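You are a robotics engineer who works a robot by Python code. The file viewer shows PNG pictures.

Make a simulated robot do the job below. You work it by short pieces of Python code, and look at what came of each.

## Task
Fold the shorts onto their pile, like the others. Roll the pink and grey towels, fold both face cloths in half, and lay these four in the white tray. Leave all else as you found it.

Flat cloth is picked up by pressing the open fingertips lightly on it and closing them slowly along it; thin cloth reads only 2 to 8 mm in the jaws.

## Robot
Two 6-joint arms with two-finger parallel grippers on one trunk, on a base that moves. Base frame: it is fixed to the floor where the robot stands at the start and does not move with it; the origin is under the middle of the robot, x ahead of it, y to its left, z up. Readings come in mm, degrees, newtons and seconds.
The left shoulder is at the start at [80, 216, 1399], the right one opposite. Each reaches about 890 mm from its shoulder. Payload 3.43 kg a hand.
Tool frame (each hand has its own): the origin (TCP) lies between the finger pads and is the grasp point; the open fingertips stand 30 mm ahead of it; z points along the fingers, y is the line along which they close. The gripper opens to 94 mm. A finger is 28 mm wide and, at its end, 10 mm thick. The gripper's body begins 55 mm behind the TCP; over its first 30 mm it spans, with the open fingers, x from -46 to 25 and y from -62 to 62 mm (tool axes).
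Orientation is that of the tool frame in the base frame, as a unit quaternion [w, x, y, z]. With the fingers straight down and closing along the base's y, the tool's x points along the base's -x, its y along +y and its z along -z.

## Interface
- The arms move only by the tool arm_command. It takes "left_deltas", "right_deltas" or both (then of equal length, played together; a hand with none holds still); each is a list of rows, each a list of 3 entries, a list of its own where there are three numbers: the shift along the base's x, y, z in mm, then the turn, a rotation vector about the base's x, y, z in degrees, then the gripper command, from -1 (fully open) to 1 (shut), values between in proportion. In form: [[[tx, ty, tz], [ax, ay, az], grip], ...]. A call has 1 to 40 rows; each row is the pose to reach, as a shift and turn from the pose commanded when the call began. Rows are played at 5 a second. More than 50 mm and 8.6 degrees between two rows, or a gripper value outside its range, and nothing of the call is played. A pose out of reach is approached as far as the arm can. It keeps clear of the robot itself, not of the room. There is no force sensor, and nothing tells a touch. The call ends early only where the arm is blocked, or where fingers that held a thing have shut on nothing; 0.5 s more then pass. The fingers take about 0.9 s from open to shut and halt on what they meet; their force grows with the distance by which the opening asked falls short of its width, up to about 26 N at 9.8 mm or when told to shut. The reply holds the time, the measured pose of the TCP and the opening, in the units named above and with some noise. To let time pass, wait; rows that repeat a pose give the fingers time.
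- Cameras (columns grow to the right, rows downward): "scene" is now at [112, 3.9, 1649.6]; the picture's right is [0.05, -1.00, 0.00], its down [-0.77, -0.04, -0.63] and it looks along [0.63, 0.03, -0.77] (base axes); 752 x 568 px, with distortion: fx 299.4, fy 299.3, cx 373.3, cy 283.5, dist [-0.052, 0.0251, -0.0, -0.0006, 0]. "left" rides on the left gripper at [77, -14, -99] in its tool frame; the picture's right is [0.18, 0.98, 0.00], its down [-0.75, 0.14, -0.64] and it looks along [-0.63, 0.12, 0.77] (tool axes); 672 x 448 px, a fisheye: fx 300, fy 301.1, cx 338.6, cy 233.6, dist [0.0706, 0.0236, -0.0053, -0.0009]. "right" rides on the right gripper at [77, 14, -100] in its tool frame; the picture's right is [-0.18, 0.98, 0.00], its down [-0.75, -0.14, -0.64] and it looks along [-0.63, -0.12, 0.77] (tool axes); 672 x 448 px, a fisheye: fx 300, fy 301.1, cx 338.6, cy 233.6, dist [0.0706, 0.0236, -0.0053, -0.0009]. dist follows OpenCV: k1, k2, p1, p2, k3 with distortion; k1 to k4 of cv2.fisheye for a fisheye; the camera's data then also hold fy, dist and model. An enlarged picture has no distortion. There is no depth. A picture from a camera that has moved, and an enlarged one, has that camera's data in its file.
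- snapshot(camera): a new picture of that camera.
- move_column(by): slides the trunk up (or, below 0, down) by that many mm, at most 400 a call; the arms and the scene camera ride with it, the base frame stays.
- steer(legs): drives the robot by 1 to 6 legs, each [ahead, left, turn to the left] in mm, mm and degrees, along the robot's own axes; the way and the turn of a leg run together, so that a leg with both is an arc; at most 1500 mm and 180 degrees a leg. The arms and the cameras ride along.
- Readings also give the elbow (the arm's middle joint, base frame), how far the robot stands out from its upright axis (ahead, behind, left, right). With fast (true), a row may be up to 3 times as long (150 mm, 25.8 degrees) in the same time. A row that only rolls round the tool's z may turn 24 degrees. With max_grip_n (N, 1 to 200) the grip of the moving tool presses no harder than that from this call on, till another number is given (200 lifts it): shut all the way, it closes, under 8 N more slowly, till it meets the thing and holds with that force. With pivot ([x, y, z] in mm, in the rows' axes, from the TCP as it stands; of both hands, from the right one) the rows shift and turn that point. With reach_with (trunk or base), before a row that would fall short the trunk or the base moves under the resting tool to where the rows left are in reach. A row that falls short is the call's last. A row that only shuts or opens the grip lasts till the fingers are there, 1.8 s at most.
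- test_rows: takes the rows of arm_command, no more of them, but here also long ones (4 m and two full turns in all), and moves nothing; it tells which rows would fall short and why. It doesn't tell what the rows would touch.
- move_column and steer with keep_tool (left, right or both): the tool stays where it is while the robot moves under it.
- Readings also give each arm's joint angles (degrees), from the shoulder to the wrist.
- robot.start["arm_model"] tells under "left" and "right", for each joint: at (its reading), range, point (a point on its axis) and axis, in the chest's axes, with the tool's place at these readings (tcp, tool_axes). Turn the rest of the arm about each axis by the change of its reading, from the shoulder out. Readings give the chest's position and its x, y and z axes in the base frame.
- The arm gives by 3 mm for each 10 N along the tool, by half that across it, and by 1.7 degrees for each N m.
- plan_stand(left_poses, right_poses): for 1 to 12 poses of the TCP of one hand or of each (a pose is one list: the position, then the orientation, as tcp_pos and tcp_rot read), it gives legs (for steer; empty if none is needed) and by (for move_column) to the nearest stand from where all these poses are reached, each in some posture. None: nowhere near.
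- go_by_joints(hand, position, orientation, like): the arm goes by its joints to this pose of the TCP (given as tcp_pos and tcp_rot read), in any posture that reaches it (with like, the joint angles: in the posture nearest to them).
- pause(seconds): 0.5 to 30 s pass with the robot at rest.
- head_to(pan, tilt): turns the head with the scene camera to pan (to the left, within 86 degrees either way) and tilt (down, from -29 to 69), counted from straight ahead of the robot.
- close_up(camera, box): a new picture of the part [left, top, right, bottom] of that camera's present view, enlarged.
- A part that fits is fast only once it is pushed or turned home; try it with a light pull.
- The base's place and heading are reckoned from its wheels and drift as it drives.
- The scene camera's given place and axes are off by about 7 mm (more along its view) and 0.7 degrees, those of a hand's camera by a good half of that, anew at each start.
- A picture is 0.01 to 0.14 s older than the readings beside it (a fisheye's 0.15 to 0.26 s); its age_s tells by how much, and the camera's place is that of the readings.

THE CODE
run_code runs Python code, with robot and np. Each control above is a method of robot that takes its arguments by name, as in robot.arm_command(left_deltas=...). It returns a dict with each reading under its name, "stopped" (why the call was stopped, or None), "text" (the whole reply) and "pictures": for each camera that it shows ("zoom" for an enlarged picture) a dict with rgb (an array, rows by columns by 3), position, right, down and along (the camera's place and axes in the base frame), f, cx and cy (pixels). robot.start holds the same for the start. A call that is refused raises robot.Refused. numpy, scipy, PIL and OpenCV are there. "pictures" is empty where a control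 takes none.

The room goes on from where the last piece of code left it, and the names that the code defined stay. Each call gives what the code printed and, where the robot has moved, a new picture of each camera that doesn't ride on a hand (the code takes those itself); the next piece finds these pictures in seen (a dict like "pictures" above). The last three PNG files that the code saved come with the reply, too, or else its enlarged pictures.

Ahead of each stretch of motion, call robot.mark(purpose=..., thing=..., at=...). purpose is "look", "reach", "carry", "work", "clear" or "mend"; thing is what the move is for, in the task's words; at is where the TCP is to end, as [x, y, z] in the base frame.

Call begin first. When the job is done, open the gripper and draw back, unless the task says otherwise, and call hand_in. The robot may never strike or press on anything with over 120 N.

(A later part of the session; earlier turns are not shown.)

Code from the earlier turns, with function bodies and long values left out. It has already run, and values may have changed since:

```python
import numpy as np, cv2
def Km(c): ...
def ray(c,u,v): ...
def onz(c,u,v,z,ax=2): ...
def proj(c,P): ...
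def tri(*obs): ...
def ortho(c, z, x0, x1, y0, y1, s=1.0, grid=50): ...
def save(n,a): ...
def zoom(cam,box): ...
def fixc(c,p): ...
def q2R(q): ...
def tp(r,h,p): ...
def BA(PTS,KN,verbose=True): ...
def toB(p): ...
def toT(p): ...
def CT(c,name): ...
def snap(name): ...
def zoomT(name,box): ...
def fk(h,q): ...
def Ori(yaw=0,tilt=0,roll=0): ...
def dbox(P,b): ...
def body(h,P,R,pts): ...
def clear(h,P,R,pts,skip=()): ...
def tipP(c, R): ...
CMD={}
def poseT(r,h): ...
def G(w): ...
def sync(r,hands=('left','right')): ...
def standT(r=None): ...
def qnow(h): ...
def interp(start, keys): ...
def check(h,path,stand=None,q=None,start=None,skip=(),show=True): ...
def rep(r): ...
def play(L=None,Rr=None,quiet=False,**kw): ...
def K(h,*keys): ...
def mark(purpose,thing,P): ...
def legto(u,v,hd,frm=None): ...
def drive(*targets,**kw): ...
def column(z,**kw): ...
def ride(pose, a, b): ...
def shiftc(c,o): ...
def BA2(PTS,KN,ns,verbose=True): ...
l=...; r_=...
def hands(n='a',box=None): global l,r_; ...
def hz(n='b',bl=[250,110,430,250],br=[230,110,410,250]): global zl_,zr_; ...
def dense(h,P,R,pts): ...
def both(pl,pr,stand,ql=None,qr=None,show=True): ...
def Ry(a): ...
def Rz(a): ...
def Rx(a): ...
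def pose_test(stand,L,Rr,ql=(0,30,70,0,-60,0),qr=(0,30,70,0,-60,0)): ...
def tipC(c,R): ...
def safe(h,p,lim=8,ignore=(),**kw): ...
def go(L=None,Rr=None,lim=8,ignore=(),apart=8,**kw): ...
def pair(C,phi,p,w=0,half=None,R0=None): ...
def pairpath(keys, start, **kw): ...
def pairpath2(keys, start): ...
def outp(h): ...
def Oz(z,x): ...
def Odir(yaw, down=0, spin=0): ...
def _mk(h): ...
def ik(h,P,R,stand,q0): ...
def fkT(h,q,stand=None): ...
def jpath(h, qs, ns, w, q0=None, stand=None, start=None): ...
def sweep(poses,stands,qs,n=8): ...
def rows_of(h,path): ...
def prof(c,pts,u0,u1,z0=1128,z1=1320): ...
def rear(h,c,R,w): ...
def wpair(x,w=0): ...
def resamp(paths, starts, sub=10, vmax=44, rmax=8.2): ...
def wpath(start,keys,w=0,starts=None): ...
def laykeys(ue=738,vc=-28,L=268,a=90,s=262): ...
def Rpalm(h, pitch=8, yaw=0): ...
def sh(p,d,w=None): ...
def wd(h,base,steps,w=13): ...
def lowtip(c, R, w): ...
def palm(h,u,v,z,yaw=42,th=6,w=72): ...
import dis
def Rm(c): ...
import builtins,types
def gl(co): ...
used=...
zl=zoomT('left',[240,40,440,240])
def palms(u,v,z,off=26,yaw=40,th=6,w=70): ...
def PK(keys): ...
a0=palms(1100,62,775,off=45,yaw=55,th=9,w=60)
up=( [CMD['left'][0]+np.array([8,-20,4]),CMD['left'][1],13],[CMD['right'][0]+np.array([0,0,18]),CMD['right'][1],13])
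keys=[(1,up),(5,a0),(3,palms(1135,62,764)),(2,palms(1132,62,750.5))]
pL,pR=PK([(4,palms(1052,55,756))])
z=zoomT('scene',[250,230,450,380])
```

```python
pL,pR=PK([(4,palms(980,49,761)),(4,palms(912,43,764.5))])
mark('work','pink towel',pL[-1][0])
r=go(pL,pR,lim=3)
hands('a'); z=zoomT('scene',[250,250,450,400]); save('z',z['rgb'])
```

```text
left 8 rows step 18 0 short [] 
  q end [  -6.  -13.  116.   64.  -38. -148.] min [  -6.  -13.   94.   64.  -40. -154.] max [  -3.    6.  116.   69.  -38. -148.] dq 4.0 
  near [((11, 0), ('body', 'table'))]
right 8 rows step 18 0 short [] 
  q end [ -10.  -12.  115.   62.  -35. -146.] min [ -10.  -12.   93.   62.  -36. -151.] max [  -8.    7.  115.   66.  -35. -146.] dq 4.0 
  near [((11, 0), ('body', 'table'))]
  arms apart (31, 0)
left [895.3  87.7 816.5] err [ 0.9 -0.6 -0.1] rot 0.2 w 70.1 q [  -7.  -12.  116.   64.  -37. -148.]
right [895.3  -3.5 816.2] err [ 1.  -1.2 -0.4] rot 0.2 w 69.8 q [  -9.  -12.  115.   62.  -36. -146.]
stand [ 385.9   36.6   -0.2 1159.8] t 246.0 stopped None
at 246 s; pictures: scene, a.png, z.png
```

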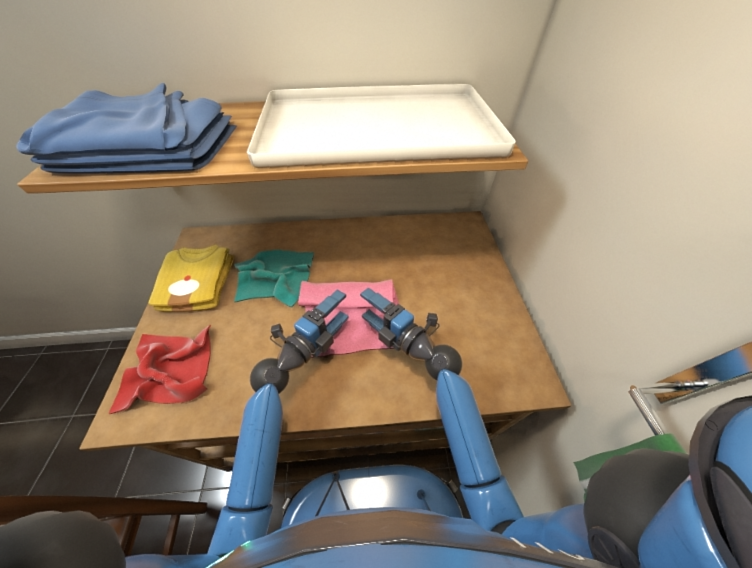

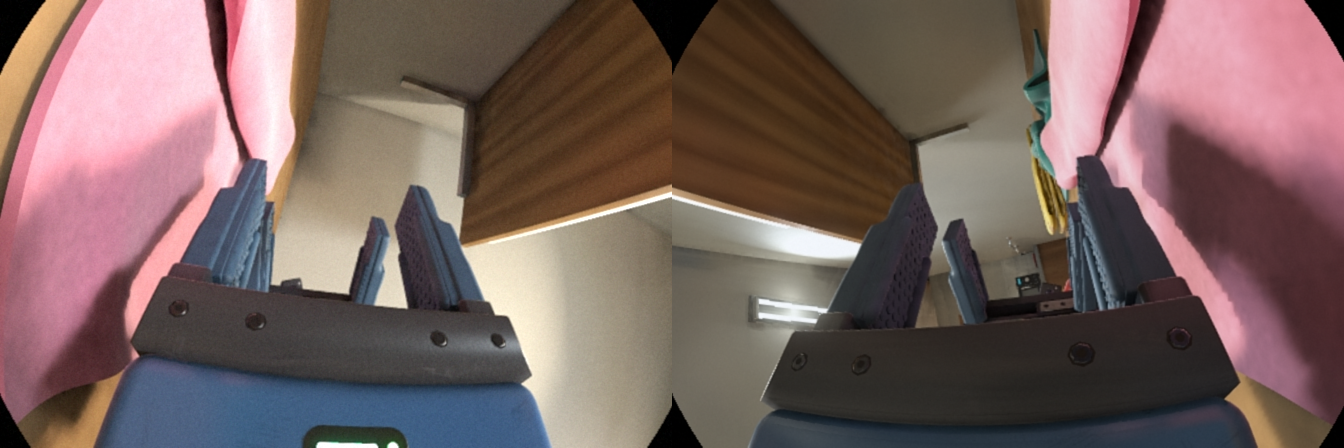

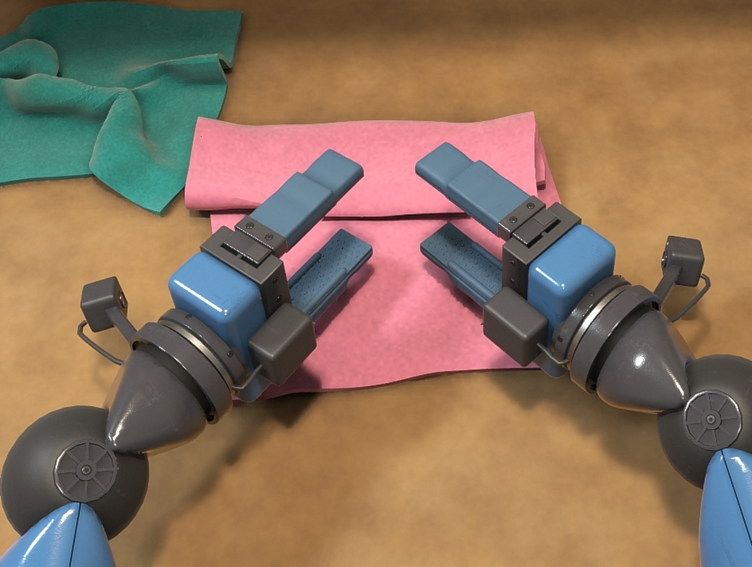

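```python
def dn(h,u,v,z,tilt=0,w=0,yaw=0,low=False):
    sg=1 if h=='left' else -1
    R=Rz(yaw)@Ry(-tilt)@Ori(0,0,-90*sg)
    return lowtip((u,v,z),R,max(w,8))[:2]+[w] if low else [tipC(np.array([u,v,z],float),R),R,w]
print(np.round(dn('left',0,0,0,60)[1],2),np.round(dn('right',0,0,0,60)[1],2))
st=standT()
for h,sg in (('left',1),('right',-1)):
    q=np.array(qnow(h))
    for p in [dn(h,861,38+sg*101,790,30),dn(h,861,38+sg*101,742),dn(h,830,10+sg*101,950,10),dn(h,760,-20+sg*101,1160,25),dn(h,900,-20+sg*101,980,40),dn(h,1050,-20+sg*101,830,55),dn(h,1120,-20+sg*101,755,60),dn(h,1120,-20+sg*146,755,60),palm(h,1200,-20+sg*26,748,40,10),palm(h,760,-20+sg*26,775,40,10)]:
        r=ik(h,p[0],p[1],st,q); q=r[0]; print(h,np.round(p[0]),np.round(q).astype(int).tolist(),round(float(r[1])))
```

```text
[[-0.   0.5  0.9]
 [ 1.   0.   0. ]
 [-0.   0.9 -0.5]] [[-0.  -0.5  0.9]
 [-1.   0.   0. ]
 [-0.  -0.9 -0.5]]
left [846. 139. 816.] [-22, 1, 133, -11, -106, -74] 0
left [861. 139. 772.] [-16, 15, 111, 0, -126, -74] 48
left [825. 111. 980.] [-23, 35, 131, -10, -156, -76] 168
left [ 747.   81. 1187.] [-41, 69, 134, -105, -163, -157] 197
left [ 881.   81. 1003.] [-31, 30, 135, -24, -127, -80] 50
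left [1025.   81.  847.] [-23, 17, 106, -20, -71, -69] 0
left [1094.   81.  770.] [-21, 21, 83, -25, -48, -62] 0
left [1094.  126.  770.] [-15, 19, 86, -19, -47, -69] 0
left [1186.   25.  801.] [-9, 40, 42, -92, 31, 4] 0
left [746.  25. 828.] [-37, -32, 133, -170, 18, 86] 27
right [846. -63. 816.] [-23, 2, 132, -12, -106, -73] 0
right [861. -63. 772.] [-17, 16, 110, 0, -126, -74] 47
right [825. -91. 980.] [-15, 34, 134, -7, -158, -81] 175
right [ 747. -121. 1187.] [-17, 74, 142, -148, -167, -224] 422
right [ 881. -121. 1003.] [-12, 27, 143, -10, -130, -87] 64
right [1025. -121.  847.] [-9, 13, 112, -7, -70, -83] 0
right [1094. -121.  770.] [-8, 17, 89, -9, -46, -80] 0
right [1094. -166.  770.] [-2, 16, 90, -2, -46, -88] 0
right [1186.  -65.  801.] [2, 39, 45, 86, -42, -174] 14
right [746. -65. 828.] [8, -38, 135, 74, -51, -157] 0
at 246 s; pictures: none, as the robot has not moved
```

```python
for cz in (1230,1270,1310):
  st=(*standT()[:3],cz); print('==',cz)
  for h,sg in (('left',1),('right',-1)):
    q=np.array(qnow(h)); o=[]
    for p in [dn(h,861,38+sg*101,790,30),dn(h,861,38+sg*101,742),dn(h,860,20+sg*101,860,20),dn(h,850,10+sg*101,1000,45),dn(h,830,-20+sg*101,1160,70),dn(h,900,-20+sg*101,980,40),dn(h,1050,-20+sg*101,830,30),dn(h,1125,-20+sg*101,755,30),dn(h,1115,-20+sg*146,755,60),palm(h,1190,-20+sg*26,748,40,10),palm(h,1000,-20+sg*26,748,40,10),palm(h,770,-20+sg*26,775,40,10)]:
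        r=ik(h,p[0],p[1],st,q); q=r[0]; o.append(str(np.round(q).astype(int).tolist()).replace(' ','')+('!%d'%r[1] if r[1]>0 else ''))
    print(h,' '.join(o))
```

```text
== 1230
left [-22,-5,125,-11,-92,-71] [-16,11,103,0,-114,-74]!0 [-22,9,127,-9,-117,-72]!12 [-33,12,147,-25,-117,-77]!14 [-50,26,155,-51,-111,-91]!36 [-31,18,134,-21,-115,-74]!2 [-20,27,90,-10,-88,-72] [-17,37,59,-9,-67,-71] [-16,17,75,-24,-36,-62] [-9,48,14,-61,36,-33]!7 [-14,4,85,-105,27,20] [-35,-30,119,-141,8,57]
right [-23,-4,125,-11,-92,-71] [-17,11,103,0,-114,-74] [-18,8,129,-7,-117,-77]!12 [-22,9,151,-17,-117,-82]!31 [-22,27,167,-25,-123,-96]!119 [-12,14,141,-8,-116,-85]!6 [-7,23,96,-4,-89,-84] [-6,33,67,-3,-69,-84] [-2,15,79,-3,-34,-87] [2,48,14,-71,45,-27]!2 [3,2,87,-100,44,14] [7,-35,121,-97,48,9]
== 1270
left [-22,-7,120,-11,-84,-70] [-16,9,98,0,-107,-74] [-22,5,124,-8,-110,-71] [-33,5,145,-24,-108,-73] [-50,16,155,-48,-104,-83]!35 [-31,12,132,-20,-107,-71] [-20,25,86,-10,-82,-71] [-17,38,50,-10,-60,-70] [-16,18,66,-29,-29,-56] [-9,45,14,-58,37,-36]!31 [-14,5,76,-90,26,3] [-35,-29,111,-88,5,3]
right [-23,-7,119,-11,-85,-69] [-17,10,97,0,-107,-74] [-18,3,125,-6,-110,-76] [-22,1,149,-16,-107,-79]!11 [-22,12,167,-22,-109,-90]!82 [-12,7,139,-8,-107,-83] [-7,21,92,-4,-83,-83] [-6,33,59,-3,-62,-83] [-2,15,71,-3,-26,-86] [2,45,14,-68,46,-30]!26 [3,3,78,-92,43,3] [7,-33,113,-91,47,0]
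== 1310
left [-22,-9,114,-11,-77,-68] [-16,9,91,0,-100,-74] [-22,2,119,-8,-102,-70] [-33,-2,142,-23,-99,-69] [-50,7,153,-47,-97,-75]!28 [-31,8,129,-20,-100,-69] [-20,24,80,-10,-76,-70] [-17,41,38,-11,-50,-67] [-16,21,55,-39,-22,-45] [-9,43,14,-55,38,-40]!57 [-14,7,66,-73,27,-16] [-35,-27,103,-38,9,-47]
right [-23,-8,113,-11,-77,-68] [-17,9,91,0,-100,-74] [-18,0,121,-6,-102,-75] [-22,-5,145,-15,-97,-76] [-22,-1,165,-21,-94,-84]!74 [-12,2,136,-8,-98,-82] [-7,20,87,-4,-76,-83] [-6,34,49,-4,-54,-82] [-2,17,60,-5,-18,-85] [2,43,14,-66,47,-33]!52 [3,6,68,-84,43,-9] [7,-31,105,-85,47,-9]
at 246 s; pictures: none, as the robot has not moved
```

```python
def cone(h,u,v,z,phi,de=50,w=0):
    # (u,v,z): the finger tips' corner that is lowest at phi=0, on the mid plane between the pads
    sg=1 if h=='left' else -1
    R=Ry(-phi)@Odir(-90*sg,de,180)
    return [np.array([u,v,z],float)-R@np.array([11,0,29.]),R,w]
print(np.abs(cone('left',0,0,0,84)[1]-palm('left',0,0,0)[1]).max(), np.round(cone('left',0,0,0,0)[1],2))
for cz,de in ((1160,50),(1160,42),(1210,50)):
  st=(*standT()[:3],cz); print('==',cz,de)
  for h,sg in (('left',1),('right',-1)):
    q=np.array(qnow(h)); o=[]
    for (u,vc_,z,ph) in [(880,38,790,40),(861,38,742,0),(850,30,860,0),(820,20,1000,15),(780,10,1160,30),(780,0,1160,55),(780,0,1160,0),(900,0,980,30),(1050,0,830,40),(1125,0,755,40),(1115,0,765,75)]:
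        p=cone(h,u,vc_+sg*98,z,ph,de)
        r=ik(h,p[0],p[1],st,q); q=r[0]; o.append(str(np.round(q).astype(int).tolist()).replace(' ','')+('!%d'%r[1] if r[1]>0 else ''))
    print(h,' '.join(o))
```

```text
0.026342996672318875 [[-0.   1.   0. ]
 [ 0.8  0.  -0.6]
 [-0.6 -0.  -0.8]]
== 1160 50
left [5,-5,127,43,-87,-98] [4,10,109,44,-114,-73] [3,19,121,54,-127,-54]!52 [2,32,140,66,-135,-34]!83 [0,62,146,87,-140,-3]!104 [-4,56,160,65,-139,-28]!157 [-2,63,128,101,-139,17]!100 [-2,27,133,46,-119,-61]!20 [-1,23,99,39,-82,-95] [-1,31,70,43,-68,-108] [-1,18,76,68,-42,-151]
right [4,-5,127,43,-86,-98] [3,10,108,44,-113,-73] [4,19,121,54,-128,-55]!55 [7,32,139,71,-135,-35]!85 [13,62,145,97,-134,-6]!80 [20,55,159,86,-125,-28]!92 [11,63,127,112,-137,14]!92 [10,28,132,56,-122,-65]!31 [7,23,97,45,-87,-101] [6,32,69,47,-73,-114] [7,19,74,72,-50,-156]
== 1160 42
left [10,-3,122,53,-89,-104] [8,9,106,52,-111,-76] [7,16,119,61,-122,-55]!33 [6,28,139,72,-127,-36]!53 [6,58,146,89,-129,-8]!62 [4,51,159,73,-125,-32]!96 [3,59,130,101,-131,13]!67 [2,25,131,56,-114,-62] [2,24,94,50,-83,-100] [2,34,63,53,-70,-117] [2,22,69,76,-51,-159]
right [8,-3,122,53,-88,-103] [7,9,105,52,-111,-75] [8,17,119,62,-123,-56]!37 [12,29,137,77,-129,-38]!58 [18,57,144,99,-125,-12]!43 [25,49,156,90,-115,-36]!42 [15,59,128,111,-130,9]!63 [13,26,128,64,-117,-66]!13 [10,25,92,54,-88,-106] [9,36,60,56,-75,-122] [10,24,66,78,-59,-163]
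== 1210 50
left [5,-8,120,44,-80,-105] [4,8,102,42,-107,-80] [3,13,118,49,-122,-62]!30 [2,22,140,58,-130,-46]!65 [0,51,151,80,-140,-12]!121 [-4,42,164,56,-134,-41]!153 [-2,54,133,96,-140,11]!103 [-2,19,132,43,-113,-68] [-1,20,93,40,-76,-100] [-1,31,61,46,-61,-115] [-1,20,65,79,-39,-165]
right [4,-8,120,44,-79,-105] [3,8,102,42,-107,-79] [4,14,117,50,-123,-64]!34 [7,23,139,63,-132,-47]!71 [13,51,150,91,-135,-14]!96 [20,41,162,79,-123,-40]!102 [11,54,132,107,-139,8]!98 [10,20,131,52,-117,-73]!10 [7,21,92,45,-82,-106] [6,32,60,49,-67,-121] [7,21,63,80,-48,-168]
at 246 s; pictures: none, as the robot has not moved
```

```python
def scan(cz,de,pts,st0=None):
  st=(*(st0 or standT())[:3],cz); print('==',cz,de)
  for h,sg in (('left',1),('right',-1)):
    q=np.array([4,10,109,44,-100,-73.]); o=[]
    for (u,vc_,z,ph) in pts:
        p=cone(h,u,vc_+sg*98,z,ph,de)
        r=ik(h,p[0],p[1],st,q); q=r[0]; o.append(str(np.round(q).astype(int).tolist()).replace(' ','')+('!%d'%r[1] if r[1]>0 else ''))
    print(h,' '.join(o))
for cz in (1400,1450,1500):
    scan(cz,45,[(861,38,742,0),(820,20,950,15),(760,10,1150,0),(760,10,1150,15),(760,10,1150,30),(780,10,1150,45),(900,0,990,30),(1000,0,880,30),(1060,0,820,40)])
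scan(1160,45,[(861,38,742,0),(1000,0,880,30),(1060,0,820,40),(1135,0,760,45),(1125,0,765,75)])
```

```text
== 1400 45
left [6,11,60,45,-81,-108] [5,-6,117,46,-97,-88] [3,13,140,68,-130,-36]!65 [3,7,148,60,-124,-51]!47 [4,-2,154,53,-113,-67]!31 [4,-10,154,49,-98,-85]!31 [1,1,114,45,-87,-94] [1,15,77,49,-71,-111] [1,26,44,63,-53,-140]
right [5,12,60,46,-81,-107] [10,-5,116,48,-101,-92] [12,14,139,75,-134,-39]!81 [15,8,146,68,-128,-54]!57 [17,0,152,63,-119,-71]!42 [19,-8,152,60,-105,-90]!23 [12,3,112,50,-95,-101] [9,16,75,51,-77,-118] [9,29,41,63,-59,-146]
== 1450 45
left [6,18,39,48,-71,-118] [5,-7,109,46,-91,-95] [3,6,137,60,-126,-48]!46 [3,-2,144,54,-117,-63]!12 [4,-11,149,49,-105,-79]!12 [4,-17,148,48,-89,-95]!8 [1,-1,107,46,-81,-100] [1,16,65,52,-64,-120] [1,38,14,79,-46,-164]!8
right [5,19,38,48,-71,-118] [10,-6,109,47,-95,-99] [12,7,136,66,-131,-52]!67 [15,0,143,61,-123,-67]!36 [17,-9,147,58,-112,-84]!5 [19,-15,146,57,-98,-102]!1 [12,1,105,50,-89,-108] [9,18,63,53,-71,-126] [9,38,14,74,-53,-166]!14
== 1500 45
left [6,28,14,53,-61,-131]!22 [5,-7,101,46,-85,-101] [3,-1,133,55,-120,-59]!23 [3,-8,139,50,-110,-73] [4,-17,143,47,-97,-88] [4,-22,141,49,-81,-104] [1,-2,99,48,-75,-107] [1,20,50,57,-58,-130] [1,35,14,81,-46,-168]!45
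right [5,28,14,54,-61,-131]!23 [10,-6,100,47,-89,-105] [12,1,131,59,-126,-64]!48 [15,-7,138,55,-117,-78]!11 [17,-15,142,54,-105,-95] [19,-20,140,56,-92,-111] [12,0,97,51,-83,-115] [9,22,46,57,-64,-137] [9,35,14,76,-52,-169]!50
== 1160 45
left [6,9,107,49,-112,-75] [1,25,107,46,-98,-82] [1,24,92,46,-81,-100] [1,33,65,52,-65,-118] [1,23,69,74,-48,-158]
right [5,10,107,49,-112,-74] [9,26,105,51,-103,-87] [9,25,91,50,-86,-106] [8,34,63,55,-71,-124] [9,24,67,77,-56,-161]
at 246 s; pictures: none, as the robot has not moved
```

```python
R=cone('left',0,0,0,0,45)[1]
print('tipP',np.round(R.T@(-tipP(np.zeros(3),R)),1))
def cones(u,v,z,phi,a=101,de=45,w=0,du=0): return cone('left',u-du,v+a,z,phi,de,w),cone('right',u+du,v-a,z,phi,de,w)
keys=[(3,cones(900,41,825,66,a=45,de=49,w=68)),(5,cones(872,39,800,28,a=85,de=46,w=66)),(4,cones(860,38,762,0,w=66,du=2))]
pL,pR=PK(keys)
mark('reach','pink towel',cone('left',858,139,742,0,45)[0])
r=go(pL,pR,lim=3)
hands('a'); z=zoomT('scene',[260,260,460,410]); save('z',z['rgb'])
```

```text
tipP [14. -0. 30.]
left 12 rows step 13 7.6 short [(11, 4)] 
  q end [   7.   10.  110.   51. -115.  -72.] min [  -6.  -13.  110.   43. -115. -134.] max [  7.  10. 129.  55. -43. -72.] dq 10.0 
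  near [((31, 0), ('body', 'table'))]
right 12 rows step 13 7.6 short [] 
  q end [   6.   11.  109.   51. -114.  -72.] min [  -9.  -13.  109.   42. -114. -132.] max [  6.  11. 129.  53. -42. -72.] dq 10.0 
  near [((31, 0), ('body', 'table'))]
  arms apart (36, 0)
NOT PLAYED
Traceback (most recent call last):
  File "code125", line 7, in <module>
    r=go(pL,pR,lim=3)
  File "code59", line 20, in go
    if not ok: print('NOT PLAYED'); raise SystemExit
                                    ^^^^^^^^^^^^^^^^
SystemExit
at 246 s; pictures: none, as the robot has not moved
```

```python
keys=[(3,cones(900,41,815,68,a=45,de=49,w=68)),(5,cones(874,39,795,33,a=85,de=46,w=66)),(3,cones(862,38,764,10,w=66,du=2))]
pL,pR=PK(keys)
r=go(pL,pR,lim=3)
hands('a'); z=zoomT('scene',[260,260,460,410]); save('z',z['rgb'])
```

```text
left 11 rows step 13 7.7 short [] 
  q end [   7.    6.  115.   49. -109.  -79.] min [  -6.  -13.  115.   45. -109. -137.] max [  7.   6. 127.  57. -42. -79.] dq 9.0 
  near [((25, 0), ('body', 'table'))]
right 11 rows step 13 7.7 short [] 
  q end [   6.    7.  114.   49. -109.  -79.] min [  -9.  -13.  114.   44. -109. -135.] max [  6.   7. 127.  54. -40. -79.] dq 9.0 
  near [((25, 0), ('body', 'table'))]
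  arms apart (36, 0)
left [855.5 150.9 792.1] err [ 0.4 -0.8  0.2] rot 0.3 w 67.0 q [   7.    6.  115.   49. -109.  -79.]
right [860.1 -76.4 791.8] err [ 1.  -0.7 -0.1] rot 0.3 w 67.0 q [   6.    7.  114.   49. -109.  -79.]
stand [ 385.8   36.6   -0.2 1159.8] t 248.7 stopped None
at 249 s; pictures: scene, a.png, z.png
```

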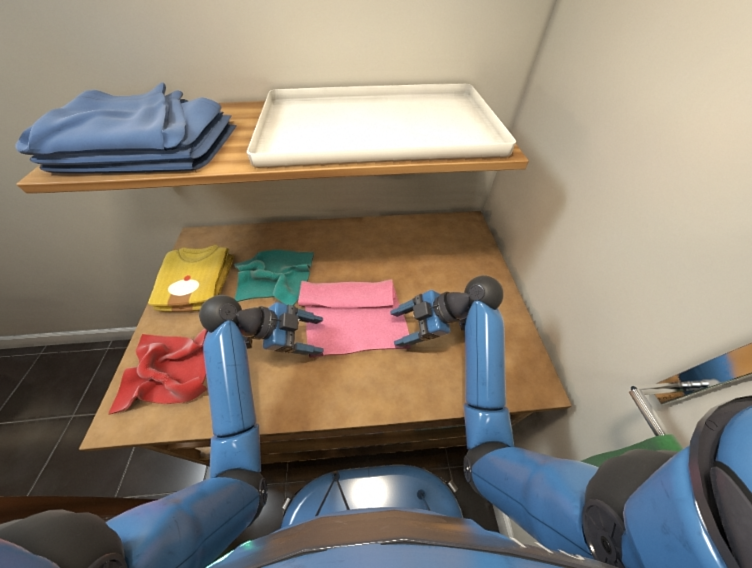

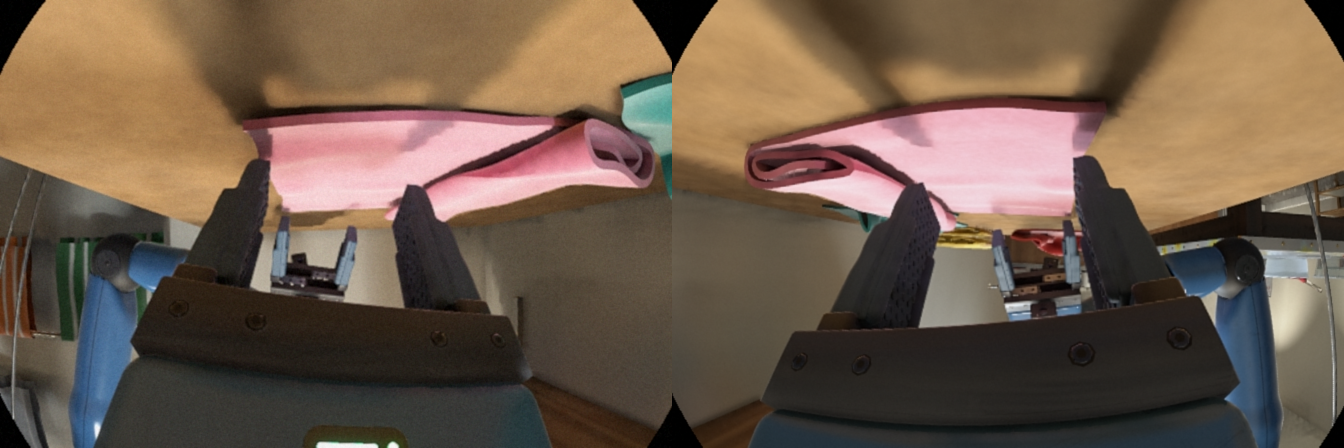

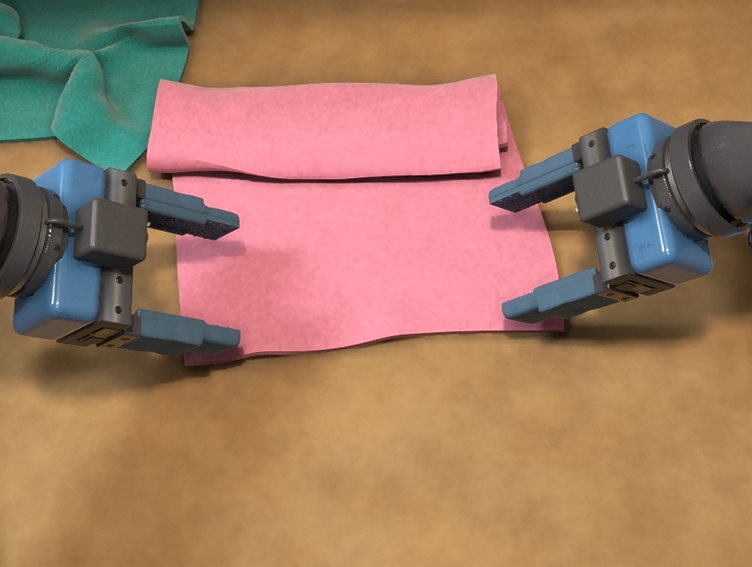

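```python
print(tri((l,245,129),(z,184,364)), onz(l,245,129,746), onz(z,184,364,746))
print(tri((r_,432,113),(z,565,330)), onz(r_,432,113,746), onz(z,565,330,746))
for px in [(240,358),(330,347),(420,335),(510,331)]: print(onz(z,*px,746))
for px in [(350,119),(450,120)]: print('L edge',onz(l,*px,745))
for px in [(330,108),(250,117)]: print('R edge',onz(r_,*px,745))
print(onz(z,177,250,745),onz(z,548,250,745))
```

```text
(array([818.5, 161.4, 746.7]), [1.8, 1.8]) [819.5 157.9 746. ] [817. 162. 746.]
(array([821. , -86.4, 743.6]), [0.2, 0.2]) [822.  -90.7 746. ] [819.6 -86.  746. ]
[818.1 126.2 746. ]
[820.8  68.1 746. ]
[824.2   9.1 746. ]
[822.  -49.9 746. ]
L edge [863.5 165.3 745. ]
L edge [906.4 170.5 745. ]
R edge [858.8 -91.8 745. ]
R edge [891.8 -87.8 745. ]
[902.3 171.  745. ] [880.5 -84.2 745. ]
at 249 s; pictures: none, as the robot has not moved
```

```python
def cc(z,phi,w,s=0): return cone('left',857,141+s,z,phi,45,w),cone('right',860,-64-s,z,phi,45,w)
keys=[(2,cc(749,2,66)),(1,cc(742.7,0,66)),(7,cc(742.7,0,0))]
pL,pR=PK(keys)
r=go(pL,pR,lim=-3)
hands('a'); z=zoomT('scene',[260,260,460,410]); save('z',z['rgb'])
```

```text
left 10 rows step 8 4.0 short [] 
  q end [   7.    9.  108.   50. -113.  -75.] min [   7.    7.  108.   50. -113.  -77.] max [   7.    9.  112.   50. -111.  -75.] dq 3.0 
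  near [((32, 2), ('cam', 'table'))]
right 10 rows step 8 4.0 short [] 
  q end [   6.   10.  107.   49. -112.  -75.] min [   6.    8.  107.   49. -112.  -77.] max [   6.   10.  111.   50. -110.  -75.] dq 3.0 
  near [((32, 2), ('cam', 'table'))]
  arms apart (168, 0)
left [857.5 153.3 773.7] err [ 0.5 -0.4  2.7] rot 0.2 w 7.4 q [   7.    9.  107.   50. -113.  -74.]
right [860.4 -77.  773.9] err [ 0.4 -0.2  2.9] rot 0.3 w 7.8 q [   6.   10.  107.   50. -112.  -74.]
stand [ 384.2   36.6   -0.2 1159.8] t 257.3 stopped None
at 257 s; pictures: scene, a.png, z.png
```

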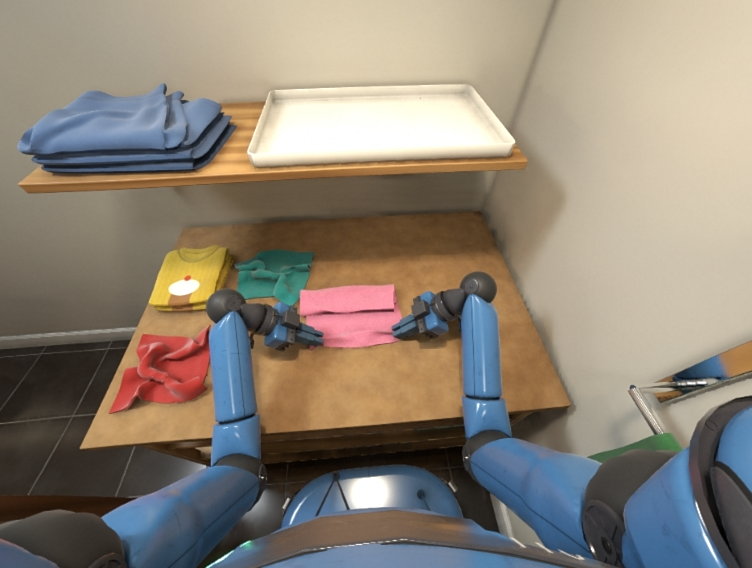

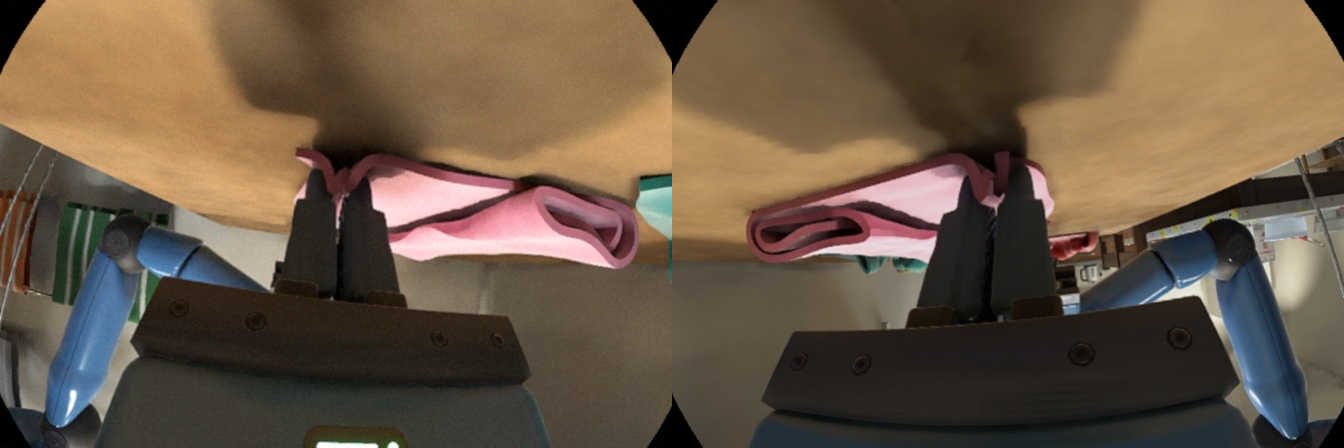

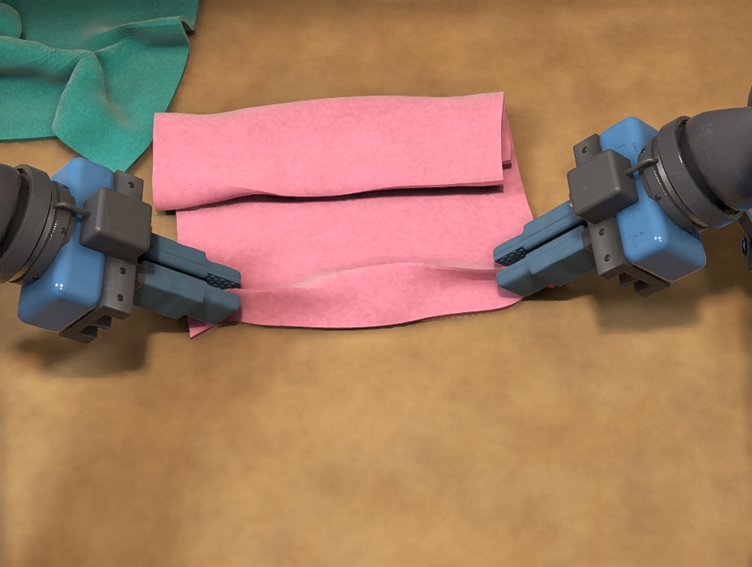

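```python
hz('zz',[270,120,410,240],[270,120,410,240])
z=zoomT('scene',[300,305,420,375]); save('z',z['rgb'])
```

```text
at 257 s; pictures: zz.png, z.png
```

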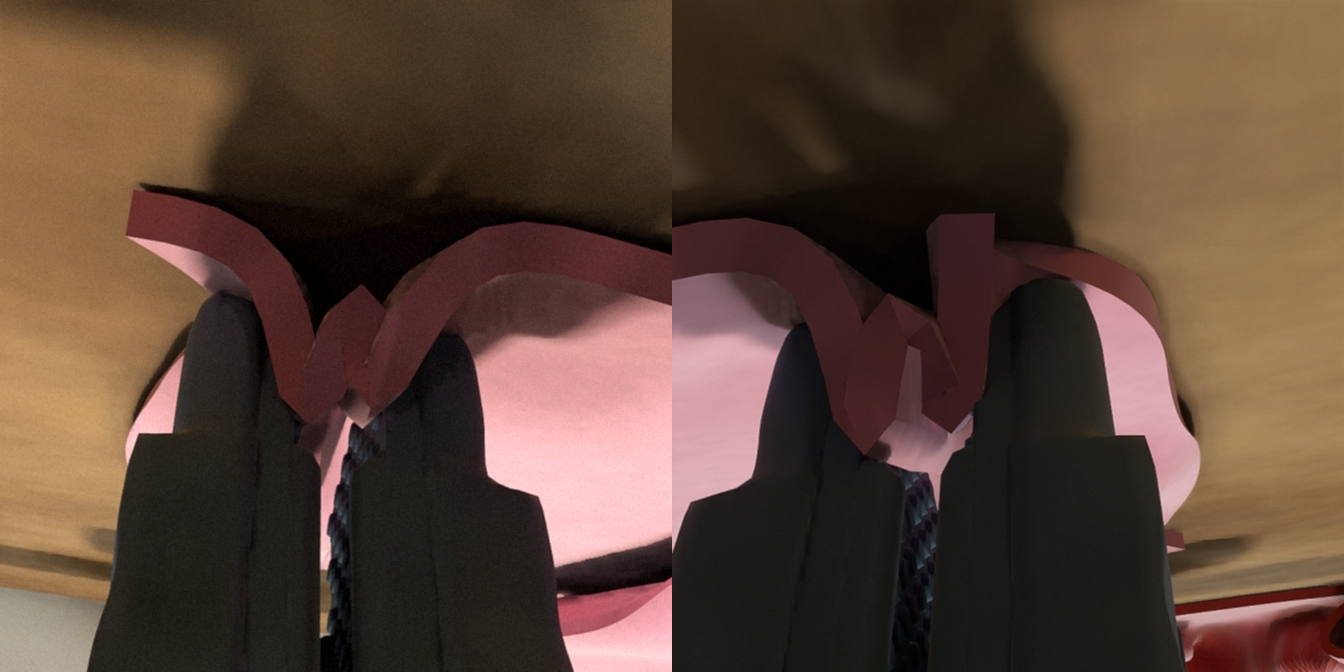

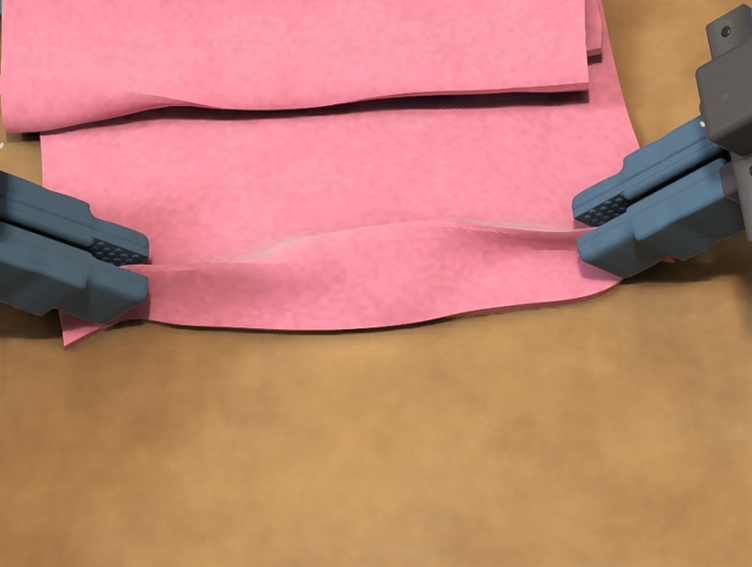

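```python
mark('mend','pink towel',[770,100,1190])
r=column(1500); print(r['stopped'], standT())
print(CMD)
keys=[(3,cones(835,28,1135,18,a=104,du=1)),(4,cones(772,5,1172,36,a=105))]
pL,pR=PK(keys)
r=go(pL,pR,lim=3)
hands('a'); s=snap('scene'); z=zoomT('scene',[230,220,480,420]); save('z',z['rgb'])
```

```text
left [ 857.1  152.3 1110.3] err [0. 0. 0.] rot 0.0 w 6.8 q [   7.    9.  107.   50. -113.  -75.]
right [ 860.2  -77.2 1110.1] err [0. 0. 0.] rot 0.0 w 7.4 q [   6.    9.  106.   50. -112.  -75.]
stand [ 385.2   36.6   -0.2 1500.3] t 261.8 stopped None
None (np.float64(385.23948804581505), np.float64(36.63218325732559), -0.20000000000000018, np.float64(1500.2999999999997))
{'left': [array([ 857.1,  152.3, 1110.3]), array([[-0. ,  1. , -0. ],
       [ 0.7,  0. , -0.7],
       [-0.7, -0. , -0.7]]), np.float64(0.0)], 'right': [array([ 860.2,  -77.2, 1110.1]), array([[-0. , -1. , -0. ],
       [-0.7,  0. ,  0.7],
       [-0.7,  0. , -0.7]]), np.float64(0.0)]}
left 7 rows step 22 6.1 short [] 
  q end [  5. -16. 145.  48. -94. -90.] min [   5.  -16.  114.   48. -112.  -90.] max [  7.   7. 145.  50. -94. -76.] dq 6.0 
  near []
right 7 rows step 23 6.0 short [] 
  q end [  21.  -14.  143.   57. -105.  -98.] min [   7.  -14.  113.   50. -112.  -98.] max [  21.    7.  143.   57. -105.  -76.] dq 6.0 
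  near []
  arms apart (170, 0)
left [ 753.3  121.9 1196.6] err [-2.1 -0.8  1.7] rot 0.4 w 6.8 q [  4. -16. 145.  48. -94. -90.]
right [ 752.9 -111.8 1196.4] err [-2.4  0.9  1.5] rot 0.1 w 7.4 q [  21.  -14.  143.   57. -105.  -98.]
stand [ 383.1   36.5   -0.2 1500. ] t 264.2 stopped None
at 266 s; pictures: scene, a.png, z.png
```

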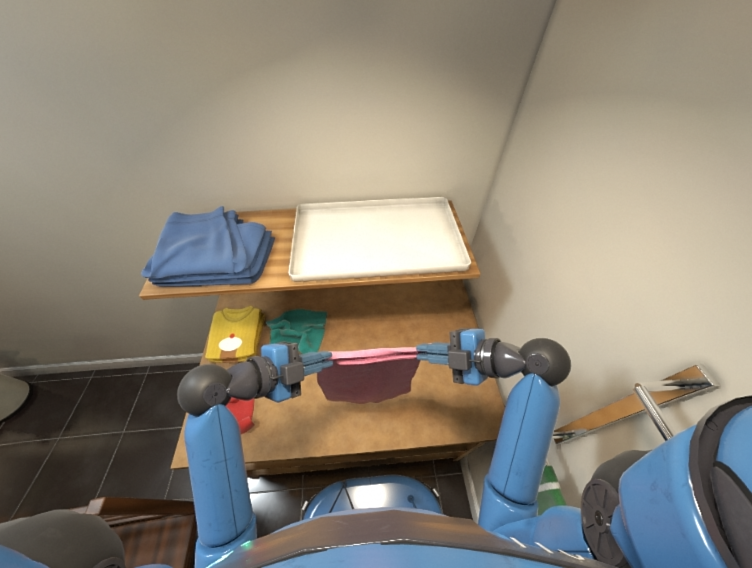

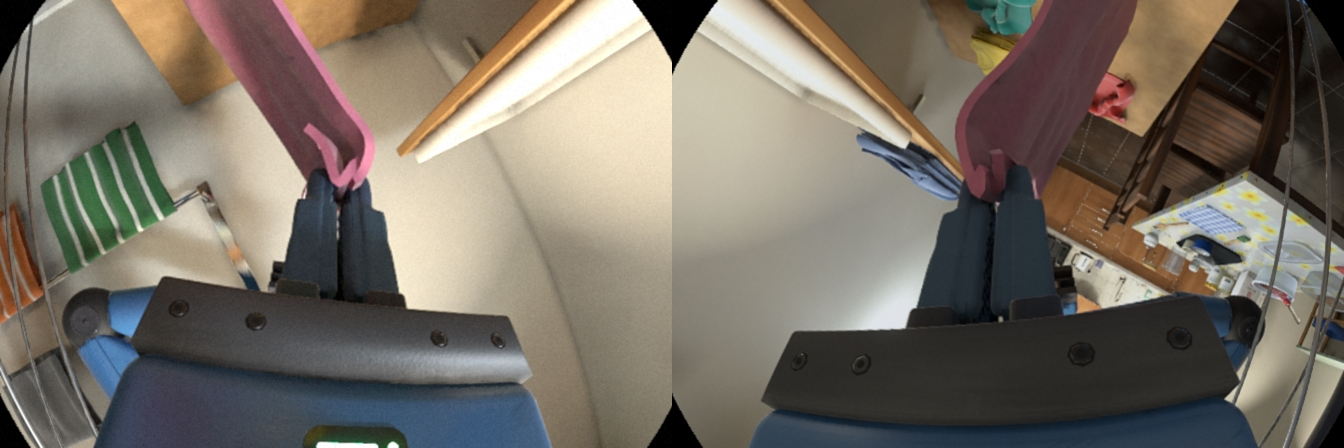

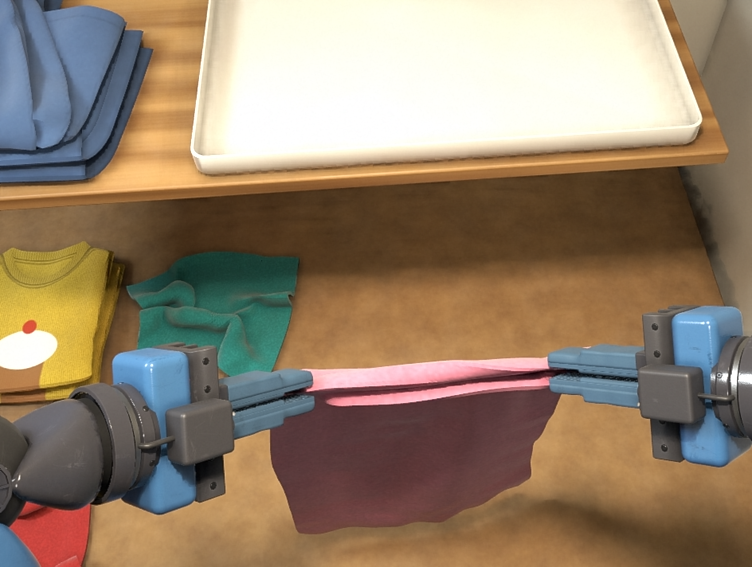

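```python
hz('zz',[260,90,420,230],[260,90,420,230])
z2=zoomT('scene',[310,325,440,415]); save('z',z2['rgb'])
for px in [(297,533),(420,522),(530,478)]:
    print([onz(z,*px,uu,ax=0) for uu in (770,785,800)])
```

```text
[array([770. , 151.4, 812.5]), array([785. , 158. , 759.4]), array([800. , 164.6, 706.3])]
[array([770. ,  18.3, 812.6]), array([785. ,  17.4, 759.5]), array([800. ,  16.5, 706.5])]
[array([770. , -91.3, 927.1]), array([785. , -98.3, 880.4]), array([ 800. , -105.4,  833.8])]
at 269 s; pictures: zz.png, z.png
```

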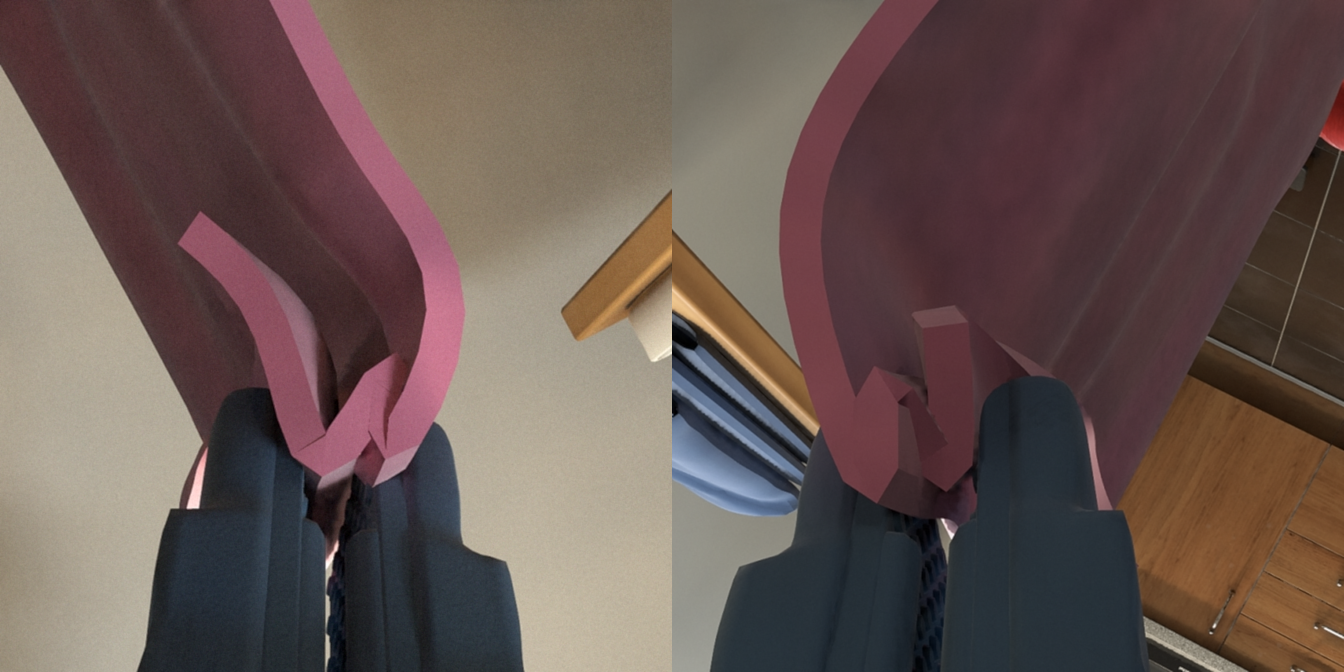

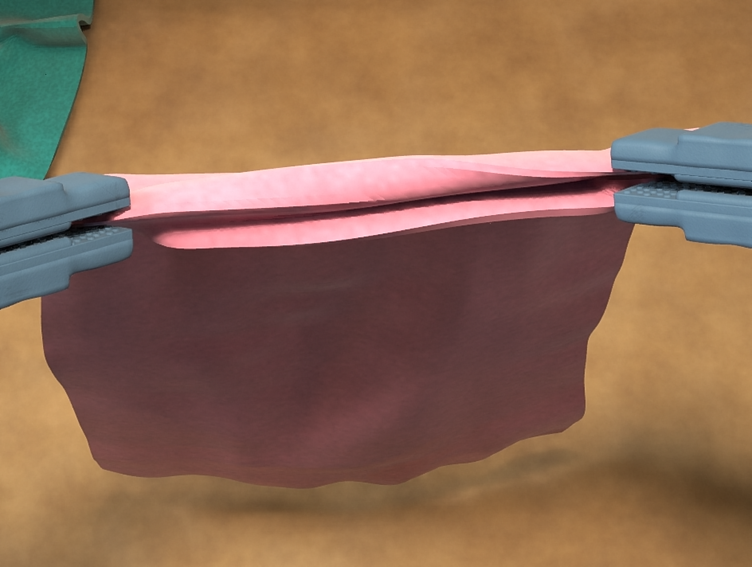

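```python
print([ (i.opname,i.argval) for i in dis.get_instructions(column) if i.opname.startswith('LOAD')])
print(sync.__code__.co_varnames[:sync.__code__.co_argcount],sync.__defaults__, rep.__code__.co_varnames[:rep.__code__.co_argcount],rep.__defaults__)
def lows(p):
    P,R,w=p
    tip=min((P+R@np.array([x,y,30]))[2] for x in (-13,13) for y in (-(w/2+10),w/2+10))
    stp=min((P+R@np.array([x,y,10]))[2] for x in (-14,14) for y in (-(w/2+15),w/2+15))
    bod=min((P+R@np.array([x,y,zz]))[2] for x in (-20,25) for y in (-51,51) for zz in (-55,-110))
    cam=(P+R@np.array([77,0,-99]))[2]
    return np.round([tip,stp,bod,cam],1)
for ph in (45,55,60,65,70,75):
    p=cone('left',0,0,0,ph,45,8); print(ph,lows(p))
scan(1500,45,[(790,0,1135,36),(900,-5,1035,36),(1015,-10,930,36)])
scan(1160,45,[(1015,-10,930,36),(1110,-15,832,45),(1170,-15,760,60)])
```

```text
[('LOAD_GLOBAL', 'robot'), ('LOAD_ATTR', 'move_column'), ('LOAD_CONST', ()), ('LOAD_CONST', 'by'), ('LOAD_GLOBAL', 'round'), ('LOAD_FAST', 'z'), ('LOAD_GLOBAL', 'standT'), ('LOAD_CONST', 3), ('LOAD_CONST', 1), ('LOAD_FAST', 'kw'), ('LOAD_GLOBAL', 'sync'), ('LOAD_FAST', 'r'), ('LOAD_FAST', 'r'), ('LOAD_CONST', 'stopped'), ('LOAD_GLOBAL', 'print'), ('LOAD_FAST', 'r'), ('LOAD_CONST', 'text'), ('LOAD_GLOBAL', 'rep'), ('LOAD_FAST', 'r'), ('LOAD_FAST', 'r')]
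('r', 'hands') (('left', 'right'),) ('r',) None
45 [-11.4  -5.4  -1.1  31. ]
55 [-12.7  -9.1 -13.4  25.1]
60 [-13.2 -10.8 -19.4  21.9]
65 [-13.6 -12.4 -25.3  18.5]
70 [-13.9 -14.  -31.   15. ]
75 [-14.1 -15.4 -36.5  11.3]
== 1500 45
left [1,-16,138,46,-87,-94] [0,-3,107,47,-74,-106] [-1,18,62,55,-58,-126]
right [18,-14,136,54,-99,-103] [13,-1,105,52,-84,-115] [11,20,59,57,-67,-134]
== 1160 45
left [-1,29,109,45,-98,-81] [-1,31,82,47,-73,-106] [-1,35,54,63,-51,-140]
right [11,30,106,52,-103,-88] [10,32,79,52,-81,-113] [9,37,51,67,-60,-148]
at 269 s; pictures: none, as the robot has not moved
```

```python
keys=[(2,cones(792,0,1135,36,a=105)),(5,cones(900,-5,1035,36,a=105)),(5,cones(1015,-10,932,36,a=105))]
pL,pR=PK(keys)
mark('work','pink towel',cone('left',1168,90,763,60,45)[0])
r=go(pL,pR,lim=3)
assert not r['stopped']
r=column(1160,keep_tool='both')
assert not r['stopped']
keys=[(4,cones(1108,-14,835,46,a=105)),(3,cones(1160,-15,783,58,a=105)),(2,cones(1168,-15,763,60,a=105))]
pL,pR=PK(keys)
r=go(pL,pR,lim=1)
hands('a'); z=zoomT('scene',[270,200,480,360]); save('z',z['rgb'])
```

```text
left 12 rows step 32 0.0 short [] 
  q end [   0.   17.   62.   55.  -59. -127.] min [   0.  -16.   62.   46.  -91. -127.] max [  4.  17. 141.  55. -59. -93.] dq 11.0 
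  near [((38, 11), ('body', 'shelf'))]
right 12 rows step 32 0.0 short [] 
  q end [  11.   20.   59.   57.  -68. -135.] min [  11.  -13.   59.   52. -103. -135.] max [  20.   20.  139.   57.  -68. -101.] dq 12.0 
  near [((38, 11), ('body', 'shelf'))]
  arms apart (174, 0)
left [999.5 107.2 954.6] err [ 1.1 -0.5 -0.3] rot 0.2 w 6.8 q [   0.   17.   63.   56.  -60. -126.]
right [ 999.4 -126.7  954.9] err [1.1 1.1 0. ] rot 0.4 w 7.4 q [  12.   19.   60.   57.  -69. -134.]
stand [ 388.5   36.3   -0.2 1499.9] t 271.7 stopped None
left [998.1 106.8 956.4] err [0. 0. 0.] rot 0.0 w 6.8 q [  0.  29. 109.  46. -98. -82.]
right [ 998.  -126.9  956.5] err [0. 0. 0.] rot 0.0 w 7.4 q [  12.   30.  107.   53. -104.  -87.]
stand [ 385.4   36.5   -0.2 1161.6] t 277.6 stopped None
left 9 rows step 38 4.0 short [] 
  q end [  -0.   34.   57.   63.  -52. -140.] min [  -0.   28.   57.   45.  -92. -140.] max [  0.  34. 103.  63. -52. -88.] dq 9.0 
  near [((-6, 8), ('body', 'table'))]
right 9 rows step 38 4.0 short [] 
  q end [  10.   37.   52.   67.  -61. -147.] min [  10.   30.   52.   52.  -98. -147.] max [ 11.  37. 100.  67. -61. -95.] dq 9.0 
  near [((-6, 8), ('body', 'table'))]
  arms apart (173, 0)
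NOT PLAYED
Traceback (most recent call last):
  File "code133", line 10, in <module>
    r=go(pL,pR,lim=1)
  File "code59", line 20, in go
    if not ok: print('NOT PLAYED'); raise SystemExit
                                    ^^^^^^^^^^^^^^^^
SystemExit
at 278 s; pictures: scene
```

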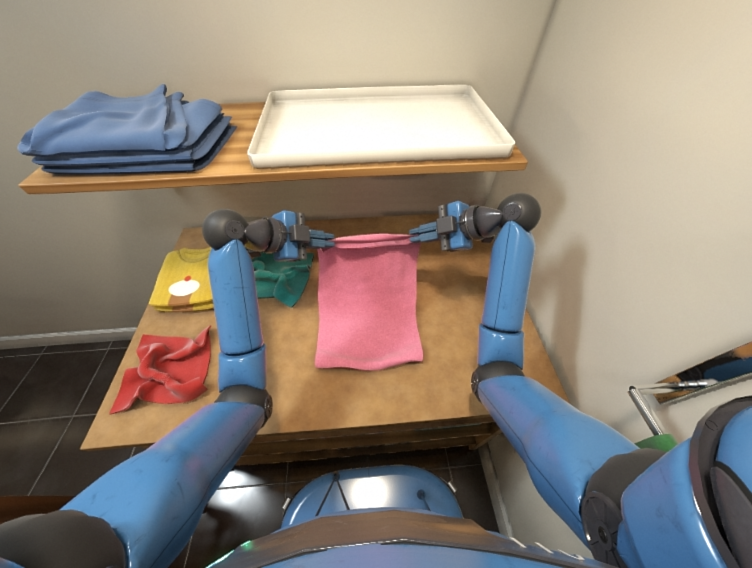

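```python
z=zoomT('scene',[280,215,460,385]); save('z',z['rgb'])
c=snap('scene'); save('o',ortho(c,745,720,1000,-200,200,2,50))
hands('a')
```

```text
at 278 s; pictures: z.png, o.png, a.png
```

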